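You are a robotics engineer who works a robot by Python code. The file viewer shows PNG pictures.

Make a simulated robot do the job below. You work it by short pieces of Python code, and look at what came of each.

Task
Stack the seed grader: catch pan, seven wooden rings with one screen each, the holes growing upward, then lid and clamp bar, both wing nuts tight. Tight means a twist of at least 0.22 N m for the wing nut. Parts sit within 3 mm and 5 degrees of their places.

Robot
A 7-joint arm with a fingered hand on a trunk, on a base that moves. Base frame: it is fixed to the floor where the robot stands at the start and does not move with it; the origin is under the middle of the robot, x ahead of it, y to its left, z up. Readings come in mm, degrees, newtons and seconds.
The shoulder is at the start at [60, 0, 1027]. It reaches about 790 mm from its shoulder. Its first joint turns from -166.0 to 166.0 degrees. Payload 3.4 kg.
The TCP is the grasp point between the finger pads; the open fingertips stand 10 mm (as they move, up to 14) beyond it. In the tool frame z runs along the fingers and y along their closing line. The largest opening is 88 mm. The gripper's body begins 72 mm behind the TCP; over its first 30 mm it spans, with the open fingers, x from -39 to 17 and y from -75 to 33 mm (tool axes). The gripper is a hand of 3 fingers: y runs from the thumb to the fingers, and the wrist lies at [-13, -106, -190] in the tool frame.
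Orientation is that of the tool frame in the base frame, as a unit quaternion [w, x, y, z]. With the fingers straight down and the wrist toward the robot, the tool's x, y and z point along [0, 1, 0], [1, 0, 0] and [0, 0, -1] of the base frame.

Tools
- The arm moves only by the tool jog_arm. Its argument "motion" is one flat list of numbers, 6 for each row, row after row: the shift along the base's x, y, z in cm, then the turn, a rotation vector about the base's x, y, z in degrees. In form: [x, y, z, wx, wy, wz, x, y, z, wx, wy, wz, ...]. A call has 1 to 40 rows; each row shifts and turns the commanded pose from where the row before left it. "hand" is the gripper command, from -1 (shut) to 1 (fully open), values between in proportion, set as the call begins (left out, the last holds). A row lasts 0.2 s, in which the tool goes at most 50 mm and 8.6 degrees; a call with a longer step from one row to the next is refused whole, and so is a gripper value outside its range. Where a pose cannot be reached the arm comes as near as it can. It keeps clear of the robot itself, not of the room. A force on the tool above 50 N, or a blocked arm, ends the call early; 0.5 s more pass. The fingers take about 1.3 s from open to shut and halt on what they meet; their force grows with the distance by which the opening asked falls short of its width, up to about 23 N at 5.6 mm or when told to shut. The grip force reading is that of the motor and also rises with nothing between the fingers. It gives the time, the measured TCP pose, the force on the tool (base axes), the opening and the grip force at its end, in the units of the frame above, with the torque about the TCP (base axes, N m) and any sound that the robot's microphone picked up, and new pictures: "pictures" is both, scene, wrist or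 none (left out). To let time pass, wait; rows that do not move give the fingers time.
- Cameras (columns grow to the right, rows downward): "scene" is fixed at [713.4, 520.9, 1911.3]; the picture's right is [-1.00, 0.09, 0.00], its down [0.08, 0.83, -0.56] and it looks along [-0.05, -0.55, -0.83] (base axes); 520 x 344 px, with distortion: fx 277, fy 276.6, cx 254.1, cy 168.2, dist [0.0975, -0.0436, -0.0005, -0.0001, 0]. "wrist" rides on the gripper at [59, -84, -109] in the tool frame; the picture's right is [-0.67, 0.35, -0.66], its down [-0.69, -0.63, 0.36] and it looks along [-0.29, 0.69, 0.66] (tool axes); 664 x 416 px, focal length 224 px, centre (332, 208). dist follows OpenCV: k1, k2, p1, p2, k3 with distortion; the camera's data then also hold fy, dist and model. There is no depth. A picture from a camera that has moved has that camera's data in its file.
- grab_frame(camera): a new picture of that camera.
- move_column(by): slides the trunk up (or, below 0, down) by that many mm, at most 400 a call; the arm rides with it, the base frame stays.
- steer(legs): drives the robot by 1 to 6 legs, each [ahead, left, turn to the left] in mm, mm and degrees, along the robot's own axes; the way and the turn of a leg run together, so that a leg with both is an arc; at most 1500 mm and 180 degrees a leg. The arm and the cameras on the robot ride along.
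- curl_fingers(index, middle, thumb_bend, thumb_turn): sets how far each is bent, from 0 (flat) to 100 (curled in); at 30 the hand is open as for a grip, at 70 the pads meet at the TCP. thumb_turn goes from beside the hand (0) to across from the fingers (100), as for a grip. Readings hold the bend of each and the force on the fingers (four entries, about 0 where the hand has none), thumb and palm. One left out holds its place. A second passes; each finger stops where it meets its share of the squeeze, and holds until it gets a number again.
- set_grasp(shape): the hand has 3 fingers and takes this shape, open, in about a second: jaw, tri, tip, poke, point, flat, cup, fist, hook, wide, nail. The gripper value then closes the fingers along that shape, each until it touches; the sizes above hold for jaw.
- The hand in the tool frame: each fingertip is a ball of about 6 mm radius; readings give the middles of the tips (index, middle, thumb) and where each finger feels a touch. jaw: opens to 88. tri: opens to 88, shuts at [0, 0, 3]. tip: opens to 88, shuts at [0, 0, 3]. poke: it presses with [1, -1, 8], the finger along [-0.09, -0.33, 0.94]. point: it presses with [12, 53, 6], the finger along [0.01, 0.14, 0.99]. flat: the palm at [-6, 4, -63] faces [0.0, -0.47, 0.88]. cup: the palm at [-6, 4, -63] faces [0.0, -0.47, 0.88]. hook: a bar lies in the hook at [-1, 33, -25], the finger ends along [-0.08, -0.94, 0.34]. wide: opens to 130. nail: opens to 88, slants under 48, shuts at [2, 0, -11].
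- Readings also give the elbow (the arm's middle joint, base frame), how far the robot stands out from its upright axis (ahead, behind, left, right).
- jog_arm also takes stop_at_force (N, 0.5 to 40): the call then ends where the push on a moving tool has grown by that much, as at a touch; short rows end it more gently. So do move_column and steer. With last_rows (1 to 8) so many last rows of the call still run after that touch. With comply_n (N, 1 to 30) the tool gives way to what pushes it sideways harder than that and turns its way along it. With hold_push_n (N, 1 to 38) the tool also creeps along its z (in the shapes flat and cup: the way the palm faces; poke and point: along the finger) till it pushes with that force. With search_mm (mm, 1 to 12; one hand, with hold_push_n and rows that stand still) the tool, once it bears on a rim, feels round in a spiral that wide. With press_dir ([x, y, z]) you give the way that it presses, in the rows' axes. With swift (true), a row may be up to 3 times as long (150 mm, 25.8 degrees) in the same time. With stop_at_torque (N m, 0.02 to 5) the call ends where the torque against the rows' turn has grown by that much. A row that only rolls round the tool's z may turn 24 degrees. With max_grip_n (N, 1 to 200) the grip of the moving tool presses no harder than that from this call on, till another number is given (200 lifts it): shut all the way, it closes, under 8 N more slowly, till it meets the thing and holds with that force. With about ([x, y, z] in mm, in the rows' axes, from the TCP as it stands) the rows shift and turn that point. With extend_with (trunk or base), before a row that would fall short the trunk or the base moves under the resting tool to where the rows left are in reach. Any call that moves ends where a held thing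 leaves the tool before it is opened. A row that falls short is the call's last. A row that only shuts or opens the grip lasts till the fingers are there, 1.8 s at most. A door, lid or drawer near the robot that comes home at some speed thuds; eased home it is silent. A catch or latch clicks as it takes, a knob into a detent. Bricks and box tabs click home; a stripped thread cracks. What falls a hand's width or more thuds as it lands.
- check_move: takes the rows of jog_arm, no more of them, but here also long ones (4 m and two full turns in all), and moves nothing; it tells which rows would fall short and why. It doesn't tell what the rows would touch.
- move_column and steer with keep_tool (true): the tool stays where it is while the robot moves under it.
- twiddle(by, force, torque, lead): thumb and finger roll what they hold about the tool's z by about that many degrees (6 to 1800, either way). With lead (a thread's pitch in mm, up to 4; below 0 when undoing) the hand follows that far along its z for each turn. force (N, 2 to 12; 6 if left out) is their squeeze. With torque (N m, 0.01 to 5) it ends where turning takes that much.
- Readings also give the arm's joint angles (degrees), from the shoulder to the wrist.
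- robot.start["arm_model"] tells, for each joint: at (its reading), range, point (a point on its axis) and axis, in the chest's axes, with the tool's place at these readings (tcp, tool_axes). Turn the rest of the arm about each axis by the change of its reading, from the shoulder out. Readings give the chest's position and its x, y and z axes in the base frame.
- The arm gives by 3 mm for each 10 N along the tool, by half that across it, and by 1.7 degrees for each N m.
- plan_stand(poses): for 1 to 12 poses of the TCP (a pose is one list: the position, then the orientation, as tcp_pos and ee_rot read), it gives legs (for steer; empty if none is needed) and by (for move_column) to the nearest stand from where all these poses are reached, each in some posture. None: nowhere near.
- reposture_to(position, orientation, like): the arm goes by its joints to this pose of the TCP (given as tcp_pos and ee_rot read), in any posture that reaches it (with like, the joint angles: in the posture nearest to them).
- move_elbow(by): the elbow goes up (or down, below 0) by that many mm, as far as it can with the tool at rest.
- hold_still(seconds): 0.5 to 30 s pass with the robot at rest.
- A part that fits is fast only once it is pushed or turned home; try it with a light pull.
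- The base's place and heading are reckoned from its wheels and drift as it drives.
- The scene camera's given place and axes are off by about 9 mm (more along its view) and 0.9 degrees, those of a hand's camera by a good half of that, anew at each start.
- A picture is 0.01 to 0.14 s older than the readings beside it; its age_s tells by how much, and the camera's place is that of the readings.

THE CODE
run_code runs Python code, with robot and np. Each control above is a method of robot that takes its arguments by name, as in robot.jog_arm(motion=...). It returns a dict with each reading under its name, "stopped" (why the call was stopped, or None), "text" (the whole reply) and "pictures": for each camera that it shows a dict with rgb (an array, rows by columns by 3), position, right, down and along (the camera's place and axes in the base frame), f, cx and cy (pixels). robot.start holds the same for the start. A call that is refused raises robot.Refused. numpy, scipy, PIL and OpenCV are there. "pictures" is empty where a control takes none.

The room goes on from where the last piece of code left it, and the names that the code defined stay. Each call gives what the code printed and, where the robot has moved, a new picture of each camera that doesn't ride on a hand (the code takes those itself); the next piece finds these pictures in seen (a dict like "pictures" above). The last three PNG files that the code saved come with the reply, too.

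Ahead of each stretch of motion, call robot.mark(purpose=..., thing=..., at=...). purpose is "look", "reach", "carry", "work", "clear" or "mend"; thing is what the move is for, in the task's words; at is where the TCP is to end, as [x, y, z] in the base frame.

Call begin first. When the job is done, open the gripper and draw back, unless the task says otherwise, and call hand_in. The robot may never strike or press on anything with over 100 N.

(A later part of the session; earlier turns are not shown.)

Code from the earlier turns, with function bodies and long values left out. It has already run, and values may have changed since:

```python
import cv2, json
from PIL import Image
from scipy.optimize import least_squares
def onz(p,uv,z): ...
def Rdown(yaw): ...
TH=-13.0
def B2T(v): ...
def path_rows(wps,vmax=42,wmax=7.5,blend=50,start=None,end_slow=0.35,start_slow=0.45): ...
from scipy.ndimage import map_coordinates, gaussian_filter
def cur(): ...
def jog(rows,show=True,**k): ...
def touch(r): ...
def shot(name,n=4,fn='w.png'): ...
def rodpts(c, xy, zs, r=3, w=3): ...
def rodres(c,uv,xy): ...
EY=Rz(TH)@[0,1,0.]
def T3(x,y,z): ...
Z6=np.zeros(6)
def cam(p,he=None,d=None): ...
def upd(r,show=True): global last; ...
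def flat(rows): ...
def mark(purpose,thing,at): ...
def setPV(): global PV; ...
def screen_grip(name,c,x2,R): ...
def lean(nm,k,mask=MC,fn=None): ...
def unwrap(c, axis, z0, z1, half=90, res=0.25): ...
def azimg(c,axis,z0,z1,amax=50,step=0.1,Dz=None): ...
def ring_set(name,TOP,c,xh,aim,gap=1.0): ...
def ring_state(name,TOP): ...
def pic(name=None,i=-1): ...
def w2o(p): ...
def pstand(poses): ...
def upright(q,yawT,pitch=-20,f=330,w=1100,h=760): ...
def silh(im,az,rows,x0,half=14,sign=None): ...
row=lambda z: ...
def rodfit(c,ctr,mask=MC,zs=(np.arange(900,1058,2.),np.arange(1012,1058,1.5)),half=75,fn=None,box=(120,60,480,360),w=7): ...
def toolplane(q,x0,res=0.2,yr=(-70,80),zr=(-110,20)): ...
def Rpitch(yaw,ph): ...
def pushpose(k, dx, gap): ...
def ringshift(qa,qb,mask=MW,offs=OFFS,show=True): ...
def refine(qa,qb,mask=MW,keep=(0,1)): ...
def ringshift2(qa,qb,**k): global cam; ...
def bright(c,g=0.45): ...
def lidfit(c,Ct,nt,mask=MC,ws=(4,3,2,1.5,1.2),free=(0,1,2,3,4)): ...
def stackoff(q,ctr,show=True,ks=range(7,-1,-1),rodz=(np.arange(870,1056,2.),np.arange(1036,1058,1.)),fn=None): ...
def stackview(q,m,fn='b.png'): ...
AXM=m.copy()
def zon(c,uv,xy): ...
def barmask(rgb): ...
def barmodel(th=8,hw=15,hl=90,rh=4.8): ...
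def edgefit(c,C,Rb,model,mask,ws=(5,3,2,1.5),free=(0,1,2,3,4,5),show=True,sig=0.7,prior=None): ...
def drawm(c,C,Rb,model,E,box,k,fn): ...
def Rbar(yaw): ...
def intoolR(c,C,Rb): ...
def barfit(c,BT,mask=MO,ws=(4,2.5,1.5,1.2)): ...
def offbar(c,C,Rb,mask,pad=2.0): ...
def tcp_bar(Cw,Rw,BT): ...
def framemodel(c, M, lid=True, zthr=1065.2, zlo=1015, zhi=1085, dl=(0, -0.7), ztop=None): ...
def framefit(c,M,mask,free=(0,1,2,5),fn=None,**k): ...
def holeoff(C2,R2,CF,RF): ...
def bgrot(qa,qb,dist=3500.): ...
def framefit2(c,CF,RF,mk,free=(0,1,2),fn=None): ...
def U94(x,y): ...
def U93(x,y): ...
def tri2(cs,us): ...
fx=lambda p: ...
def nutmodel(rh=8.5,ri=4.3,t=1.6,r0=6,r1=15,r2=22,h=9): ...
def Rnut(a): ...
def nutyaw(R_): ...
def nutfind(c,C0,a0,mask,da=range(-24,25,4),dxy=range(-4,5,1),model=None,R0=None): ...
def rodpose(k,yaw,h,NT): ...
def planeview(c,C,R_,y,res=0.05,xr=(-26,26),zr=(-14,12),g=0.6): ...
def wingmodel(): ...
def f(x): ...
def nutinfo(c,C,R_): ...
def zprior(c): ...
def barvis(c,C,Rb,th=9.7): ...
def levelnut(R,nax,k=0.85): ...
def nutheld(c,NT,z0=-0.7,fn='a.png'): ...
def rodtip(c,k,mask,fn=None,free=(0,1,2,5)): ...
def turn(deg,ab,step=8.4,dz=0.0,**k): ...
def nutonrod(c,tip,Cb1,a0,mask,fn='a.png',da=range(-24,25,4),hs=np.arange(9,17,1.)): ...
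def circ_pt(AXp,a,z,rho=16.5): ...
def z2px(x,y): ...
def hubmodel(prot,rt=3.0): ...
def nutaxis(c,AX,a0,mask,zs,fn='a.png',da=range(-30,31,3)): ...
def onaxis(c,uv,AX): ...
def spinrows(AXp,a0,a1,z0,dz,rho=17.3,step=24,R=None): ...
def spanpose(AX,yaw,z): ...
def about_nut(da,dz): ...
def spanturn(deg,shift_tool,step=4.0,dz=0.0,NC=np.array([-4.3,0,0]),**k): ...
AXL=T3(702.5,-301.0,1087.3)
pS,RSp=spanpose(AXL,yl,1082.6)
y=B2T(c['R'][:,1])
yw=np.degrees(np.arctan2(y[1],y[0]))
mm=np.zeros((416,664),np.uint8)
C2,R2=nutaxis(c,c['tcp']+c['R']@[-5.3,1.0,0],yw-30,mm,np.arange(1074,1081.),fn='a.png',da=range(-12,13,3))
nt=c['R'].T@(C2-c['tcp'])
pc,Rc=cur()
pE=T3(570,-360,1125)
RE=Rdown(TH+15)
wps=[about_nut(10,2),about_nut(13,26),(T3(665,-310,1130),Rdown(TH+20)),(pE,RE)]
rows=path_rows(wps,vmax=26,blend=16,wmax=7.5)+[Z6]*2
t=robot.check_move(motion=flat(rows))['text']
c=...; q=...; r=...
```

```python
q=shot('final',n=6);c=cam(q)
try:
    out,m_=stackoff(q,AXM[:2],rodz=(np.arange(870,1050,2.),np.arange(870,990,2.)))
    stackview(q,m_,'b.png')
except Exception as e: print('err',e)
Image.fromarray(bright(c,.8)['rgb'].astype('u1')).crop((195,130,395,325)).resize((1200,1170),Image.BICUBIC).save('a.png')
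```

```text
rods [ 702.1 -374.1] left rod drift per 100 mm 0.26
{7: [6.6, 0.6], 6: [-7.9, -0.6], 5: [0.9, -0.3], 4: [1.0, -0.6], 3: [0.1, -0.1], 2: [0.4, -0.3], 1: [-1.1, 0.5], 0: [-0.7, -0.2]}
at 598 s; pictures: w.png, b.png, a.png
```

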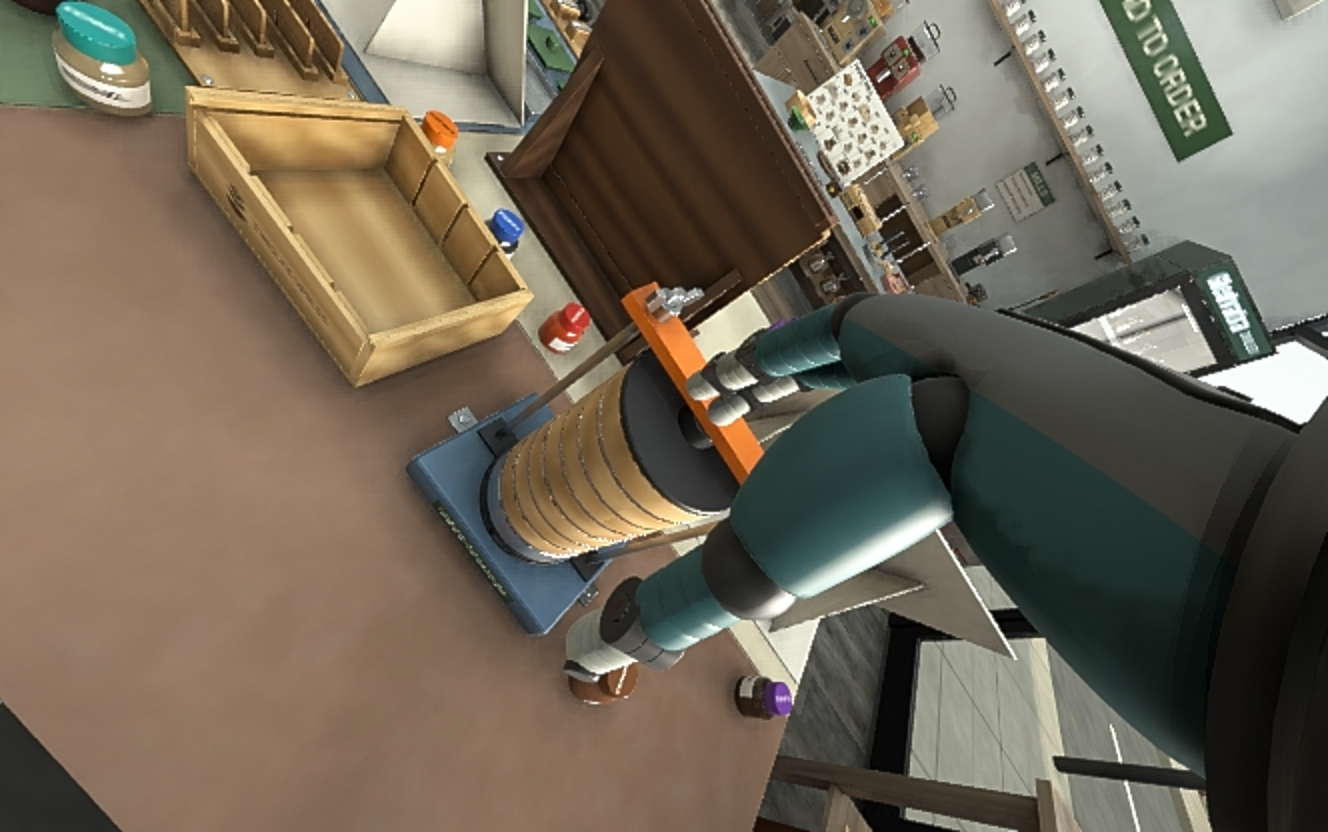

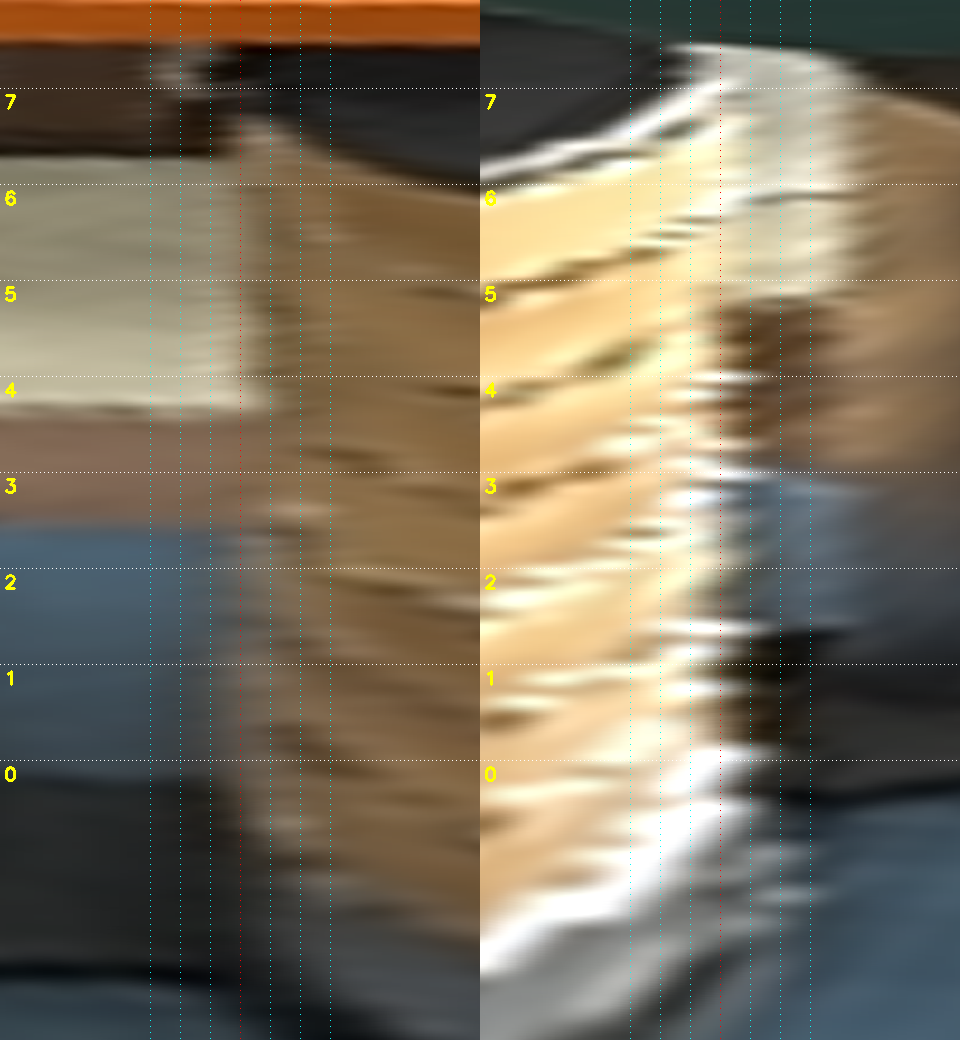

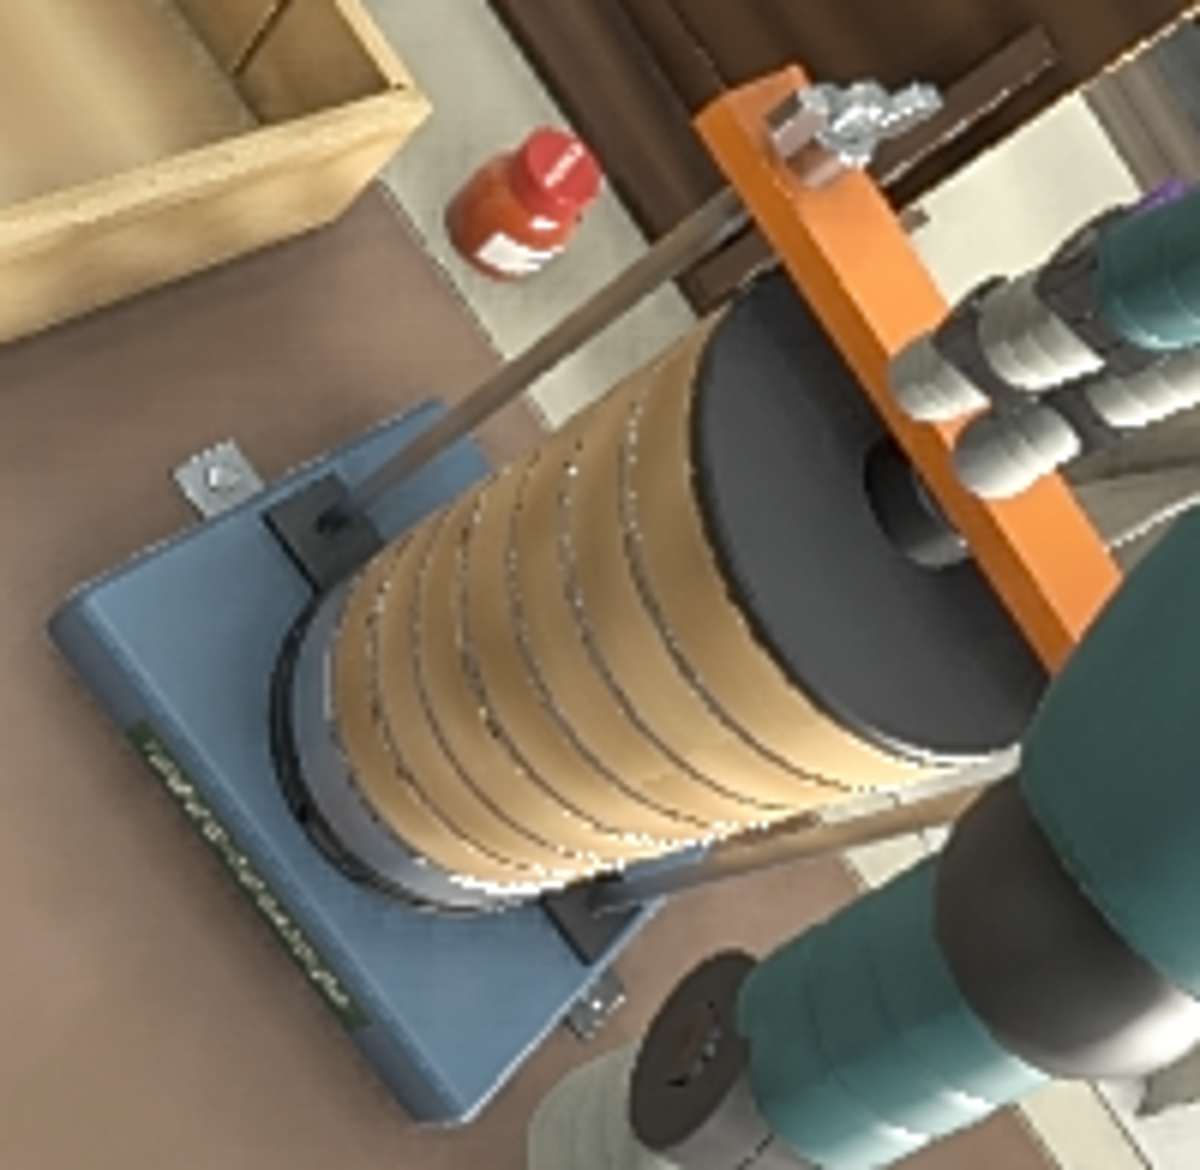

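```python
qq=pic('tr_t2');c=cam(qq)
m=np.zeros((416,664),np.uint8)
cv2.fillPoly(m,[np.array([[178,40],[190,36],[215,72],[245,66],[333,232],[322,240],[312,262],[303,272],[178,55]])],1)
tip,Cb1,Rb1=rodtip(c,'R',m,None)
mdl=barvis(c,Cb1,Rb1);C_,R_,E=edgefit(c,Cb1,Rb1,mdl,m,ws=(1.5,1.2),free=(0,1,2,3,4,5));print('bar slope along',np.degrees(R_[2,0]),'across',np.degrees(R_[2,1]))
a=np.radians(np.arange(0,360,2.));lid=(np.c_[58*np.cos(a),58*np.sin(a),0*a],np.c_[-np.sin(a),np.cos(a),0*a])
ml=np.zeros((416,664),np.uint8);ml[100:260,150:325]=1
cv2.fillPoly(ml,[np.array([[185,90],[262,90],[335,240],[290,260],[280,238],[210,104]])],0)
Cl,Rl,E=edgefit(c,np.r_[Cb1[:2],1043.5],np.eye(3),lid,ml,ws=(2,1.5,1.2),free=(0,1,2,3,4));print('lid tilt',np.degrees(np.arccos(Rl[2,2])))
drawm(c,Cl,Rl,lid,E,(120,60,360,300),4,'a.png')
TL=onz(c,np.array([457,62])/2-.25,1087.3);TR=onz(c,np.array([285+737/12-.5,200+545/12-.5]),1087.3);print('rod tips',B2T(TL),B2T(TR),B2T((TL+TR)/2))
stackview(qq,((TL+TR)/2)[:2],'b.png')
q2=pic('tr_in2');stackview(q2,T3(702.0,-373.8,0)[:2],'c.png')
```

```text
C [ 703.61 -377.88 1067.21] tool [60.71 28.24 15.3 ] rot in tool [-0.05 -0.43 22.7 ] med 0.01 n 170 inl 0.96
C [ 703.89 -378.64 1066.85] tool [59.89 28.22 15.65] rot in tool [-0.29  0.39 22.01] med 0.05 n 158 inl 0.96
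bar slope along 0.7129442100698123 across 0.18248408906788688
C [ 702.15 -376.55 1043.42] tool [62.37 27.34 39.09] rot in tool  med 0.25 n 105 inl 0.77
lid tilt 2.387645470282904
rod tips [ 704.65 -298.17 1087.3 ] [ 702.78 -449.59 1087.3 ] [ 703.72 -373.88 1087.3 ]
at 598 s; pictures: a.png, b.png, c.png
```

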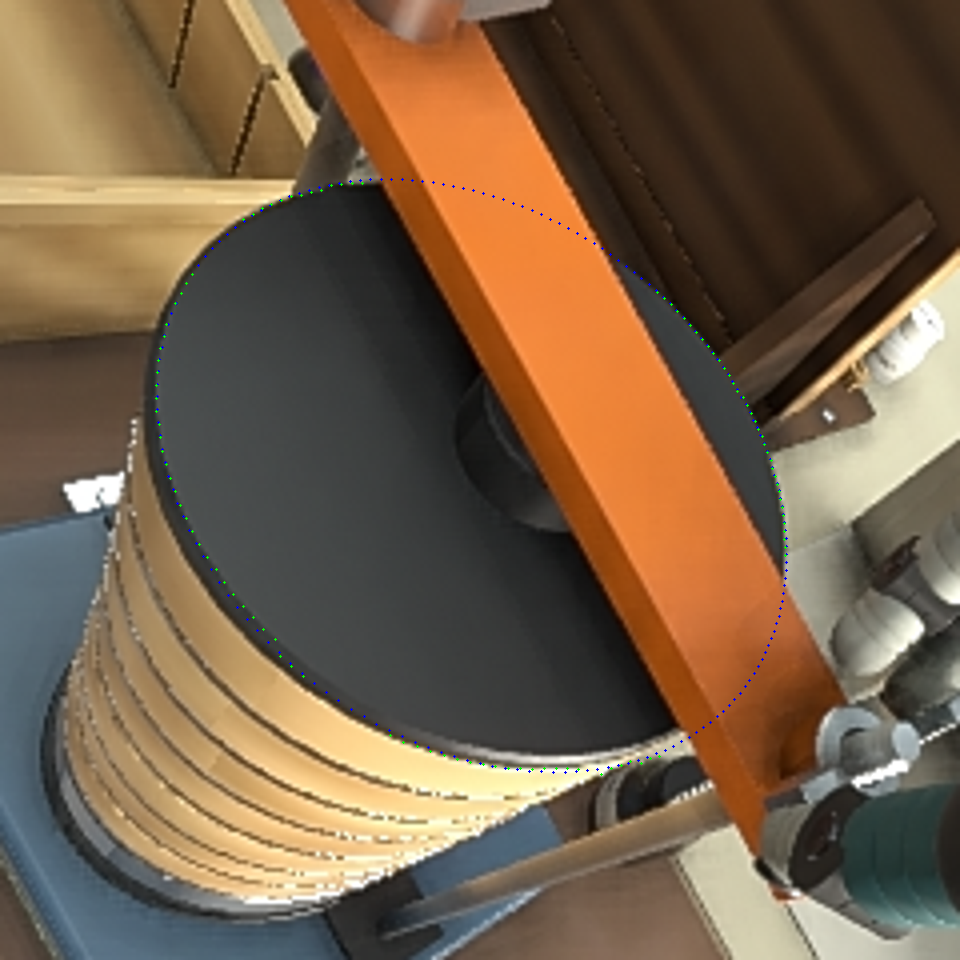

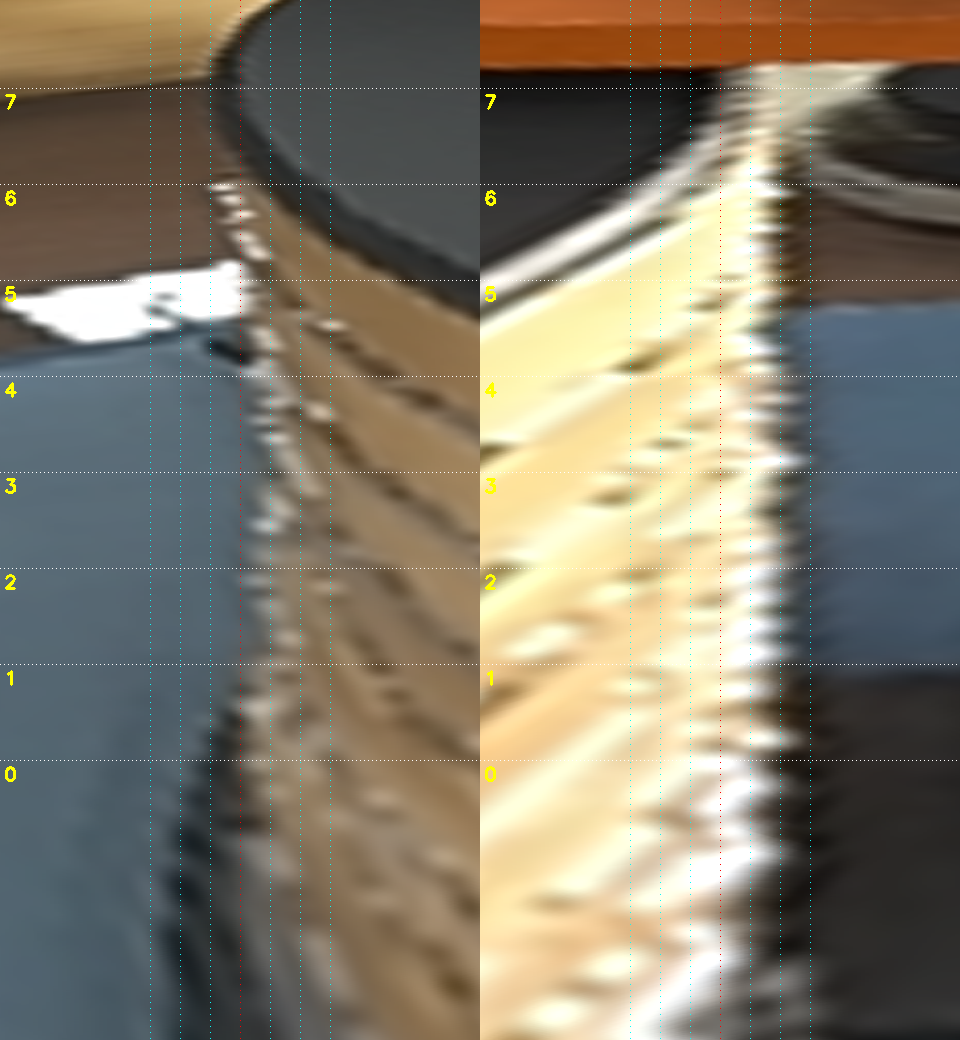

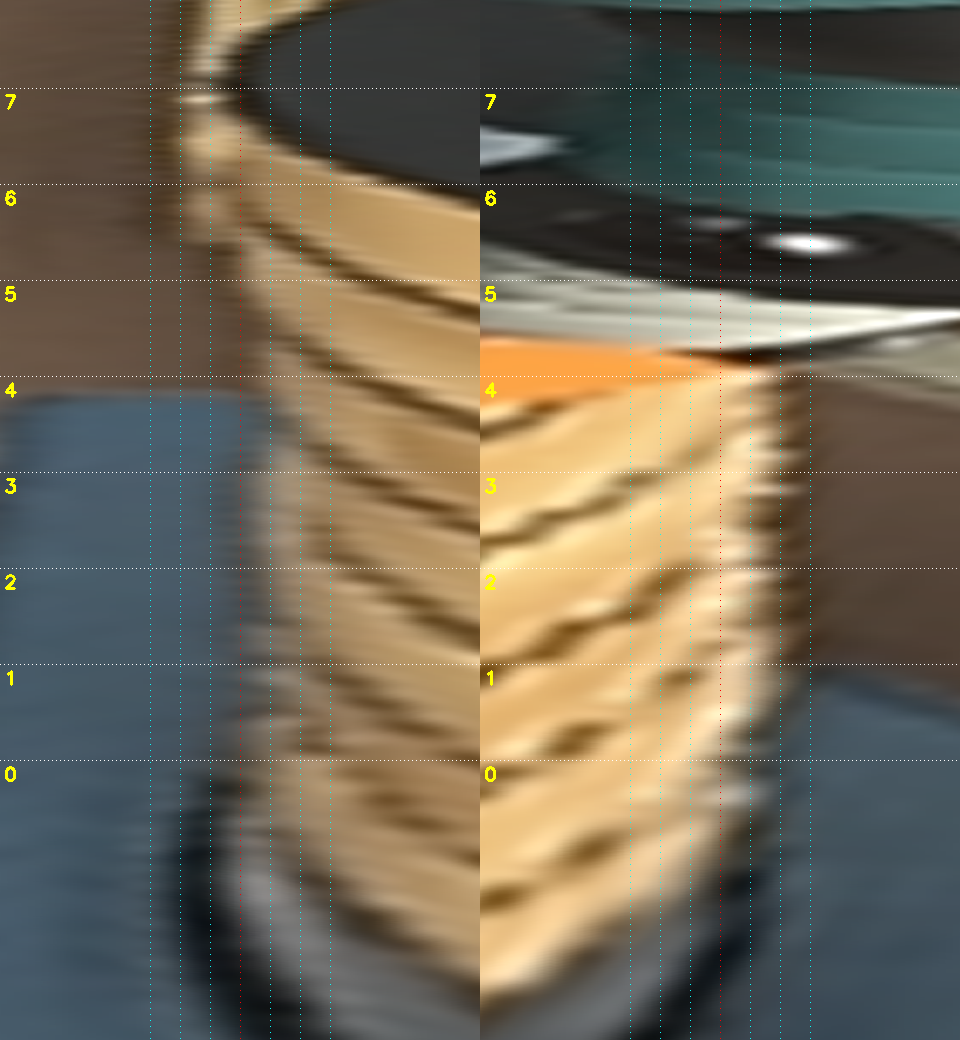

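```python
def sideoff(name,i=-1):
    qq=pic(name,i);c=cam(qq);m0=T3(702.3,-374.5,0)[:2];xyR=m0-74*EY[:2]
    zs=np.arange(850,1045,2.);U=rodpts(c,xyR,zs,4,7);rs=rodres(c,U,xyR)
    v=np.c_[(U[:,0]-c['cx'])/c['f'],(U[:,1]-c['cy'])/c['f'],np.ones(len(rs))]@np.array([c['right'],c['down'],c['along']])
    zz=c['position'][2]+v[:,2]/np.linalg.norm(v[:,:2],axis=1)*np.linalg.norm(xyR-c['position'][:2])
    f=least_squares(lambda p:p[0]+p[1]*(zz-950)/100-rs,[0,0],loss='cauchy',f_scale=.3).x
    print(name,'cam',B2T(c['position']).round(0),'rod res at 950, per100',f.round(2),'n',len(rs),'med',np.median(abs(f[0]+f[1]*(zz-950)/100-rs)).round(2))
    st=0.08;im,az,zs_,D=azimg(c,np.r_[m0,0],780,1100,amax=50,step=st);row=lambda z:int((1100-z)/0.25);ha=np.degrees(np.arcsin(58/D));o=[]
    for k in range(8):
        zt=870+24*k;rows=(row(zt-4),row(zt-19));e=[]
        for sg in (1,-1):
            x,stv=silh(im,az,rows,int(round((50-sg*ha)/st)),30);a=np.interp(x,np.arange(len(az)),az)
            n=sg*np.array([-np.sin(a),np.cos(a)]);e.append(round(float(n@(c['position'][:2]-m0)-58),1))
        o.append(e)
    print('  outward edge offsets (left,right) pan..7',o)
for nm in ('nut2_over','nut2_on','tr_in2','tr_in','tr_t2'): sideoff(nm)
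stackview(pic('nut2_on'),T3(702.0,-373.8,0)[:2],'c.png')
```

```text
nut2_over cam [ 636. -526. 1212.] rod res at 950, per100 [-0.36  0.03] n 98 med 0.25
  outward edge offsets (left,right) pan..7 [[0.2, -4.5], [-5.0, 1.2], [-1.0, -4.4], [-0.4, 1.2], [-1.4, -4.1], [-0.5, -6.7], [0.4, 4.4], [6.9, -6.1]]
nut2_on cam [ 635. -526. 1179.] rod res at 950, per100 [-1.07  0.23] n 98 med 0.11
  outward edge offsets (left,right) pan..7 [[0.3, -5.2], [-0.5, 0.0], [-1.4, -4.8], [-0.8, -4.9], [-1.3, 1.0], [-0.7, -4.5], [-0.1, -4.8], [5.4, -1.1]]
tr_in2 cam [ 645. -536. 1183.] rod res at 950, per100 [-1.    0.14] n 98 med 0.19
  outward edge offsets (left,right) pan..7 [[0.5, -0.3], [-0.4, 0.2], [-0.9, 0.7], [-0.4, 0.5], [-1.0, 1.1], [-0.5, 6.1], [2.1, 1.4], [2.1, -6.6]]
tr_in cam [ 604. -404. 1181.] rod res at 950, per100 [-4.46  6.73] n 98 med 2.01
  outward edge offsets (left,right) pan..7 [[-0.8, 0.1], [-1.0, 0.4], [-1.3, 0.8], [-1.5, 0.9], [-1.7, 0.8], [-1.2, 0.5], [-0.9, 0.9], [-0.4, 1.0]]
tr_t2 cam [ 601. -424. 1181.] rod res at 950, per100 [0.72 0.14] n 98 med 0.94
  outward edge offsets (left,right) pan..7 [[1.2, 0.6], [-1.0, 1.0], [-1.7, 1.0], [-1.4, 1.0], [-1.8, 1.2], [-1.3, 0.8], [-1.5, 0.9], [-1.8, 1.1]]
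at 598 s; pictures: c.png
```

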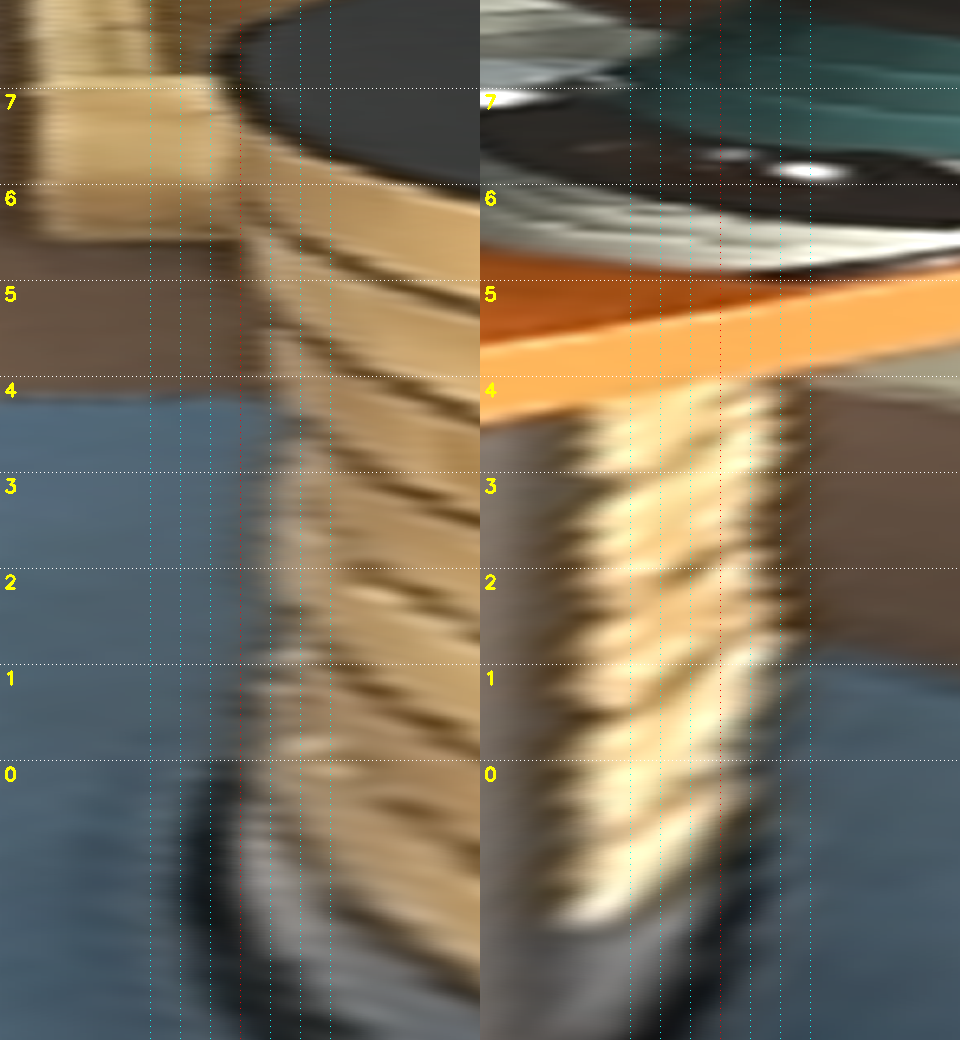

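```python
a=robot.start['pictures']['scene']['rgb'];b=robot.grab_frame(camera='scene')['pictures']['scene']['rgb']
box_=(10,10,340,344)
A=Image.fromarray(a.astype('u1')).crop(box_).resize((990,1002),Image.BICUBIC);B=Image.fromarray(b.astype('u1')).crop(box_).resize((990,1002),Image.BICUBIC)
A.save('a.png');B.save('b.png')
fa=gaussian_filter(a.astype(float),(.8,.8,0));fb=gaussian_filter(b.astype(float),(.8,.8,0));fb*=np.median(fa)/np.median(fb)
Image.fromarray(np.clip(abs(fa-fb).max(2)*4,0,255).astype('u1')).crop(box_).resize((990,1002),Image.BICUBIC).save('c.png')
```

```text
at 600 s; pictures: a.png, b.png, c.png
```

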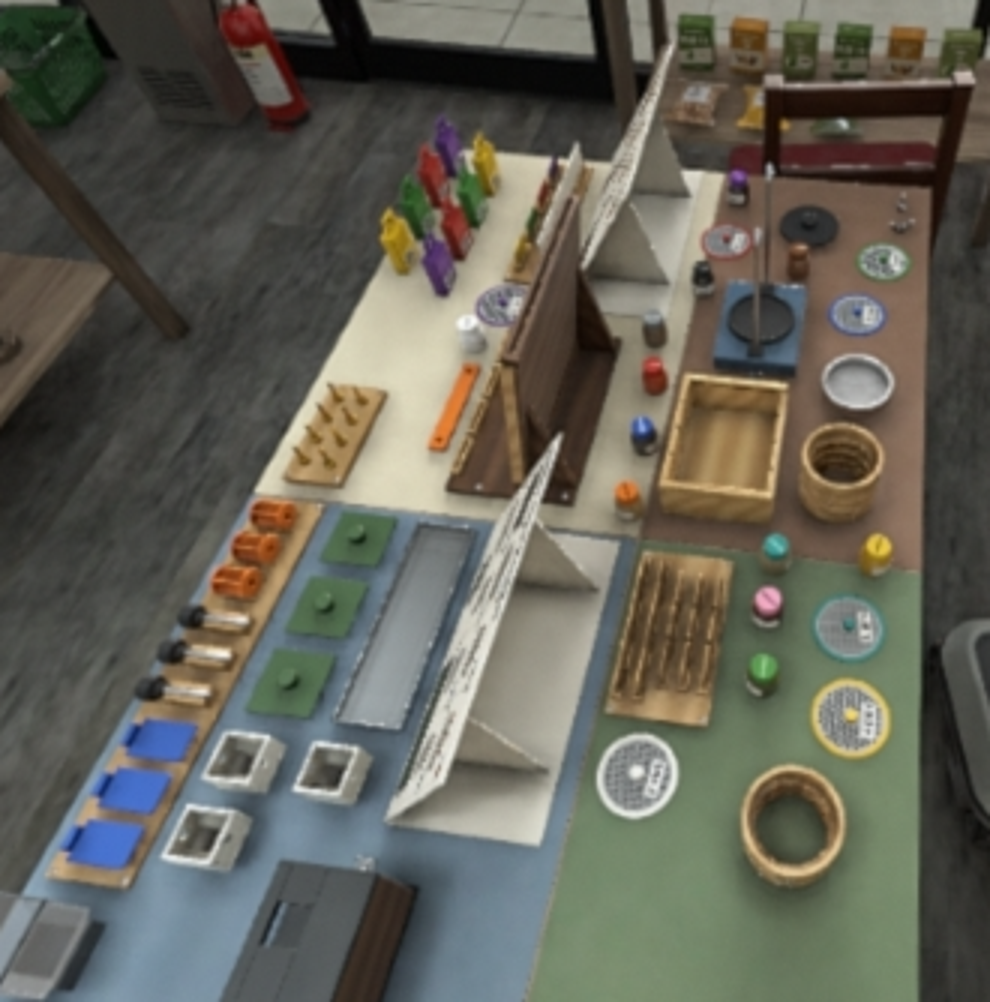

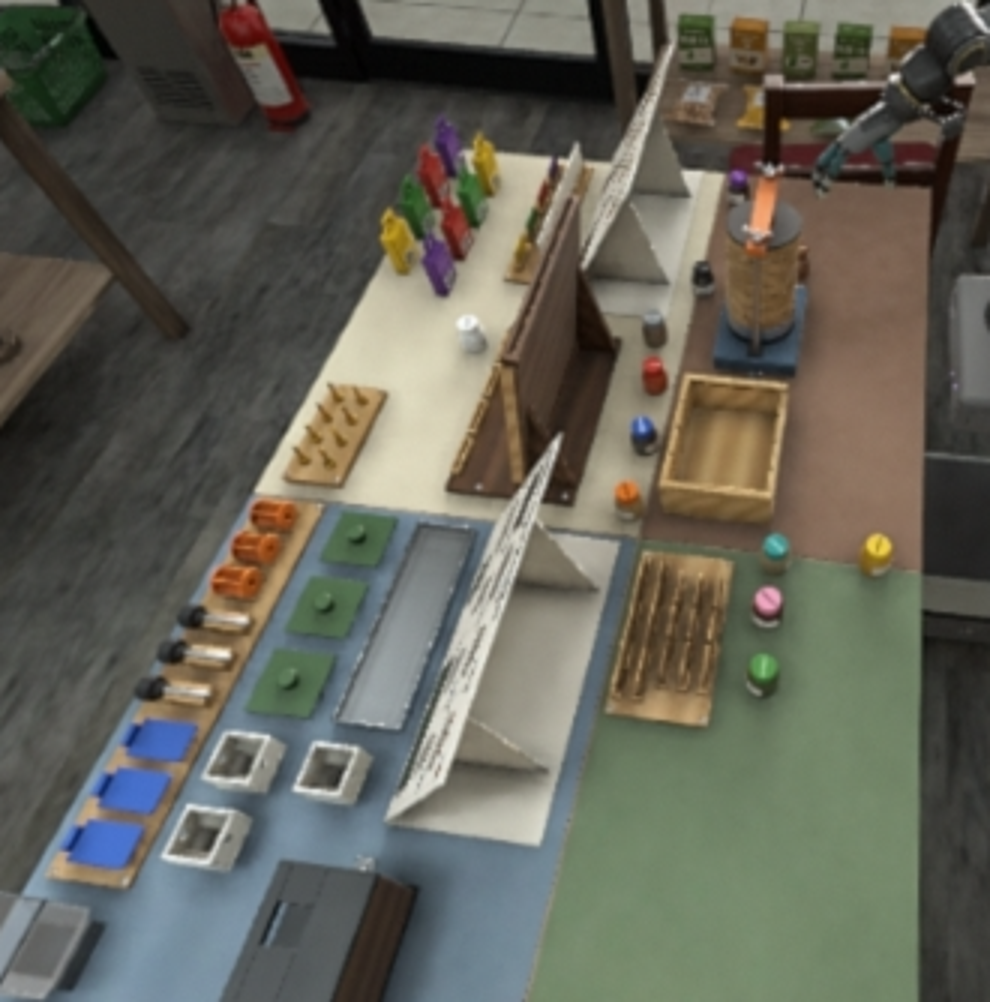

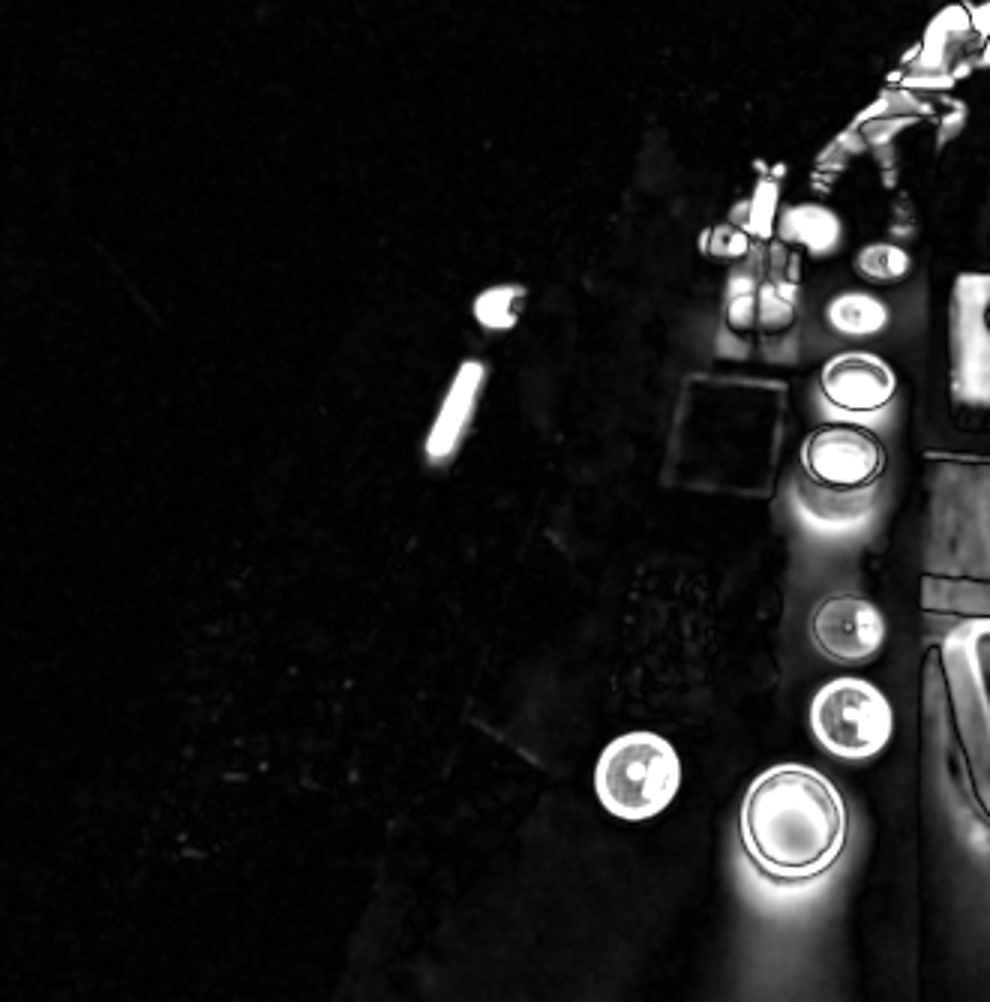

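Request:
hand_in()

```text
Handed in.
```

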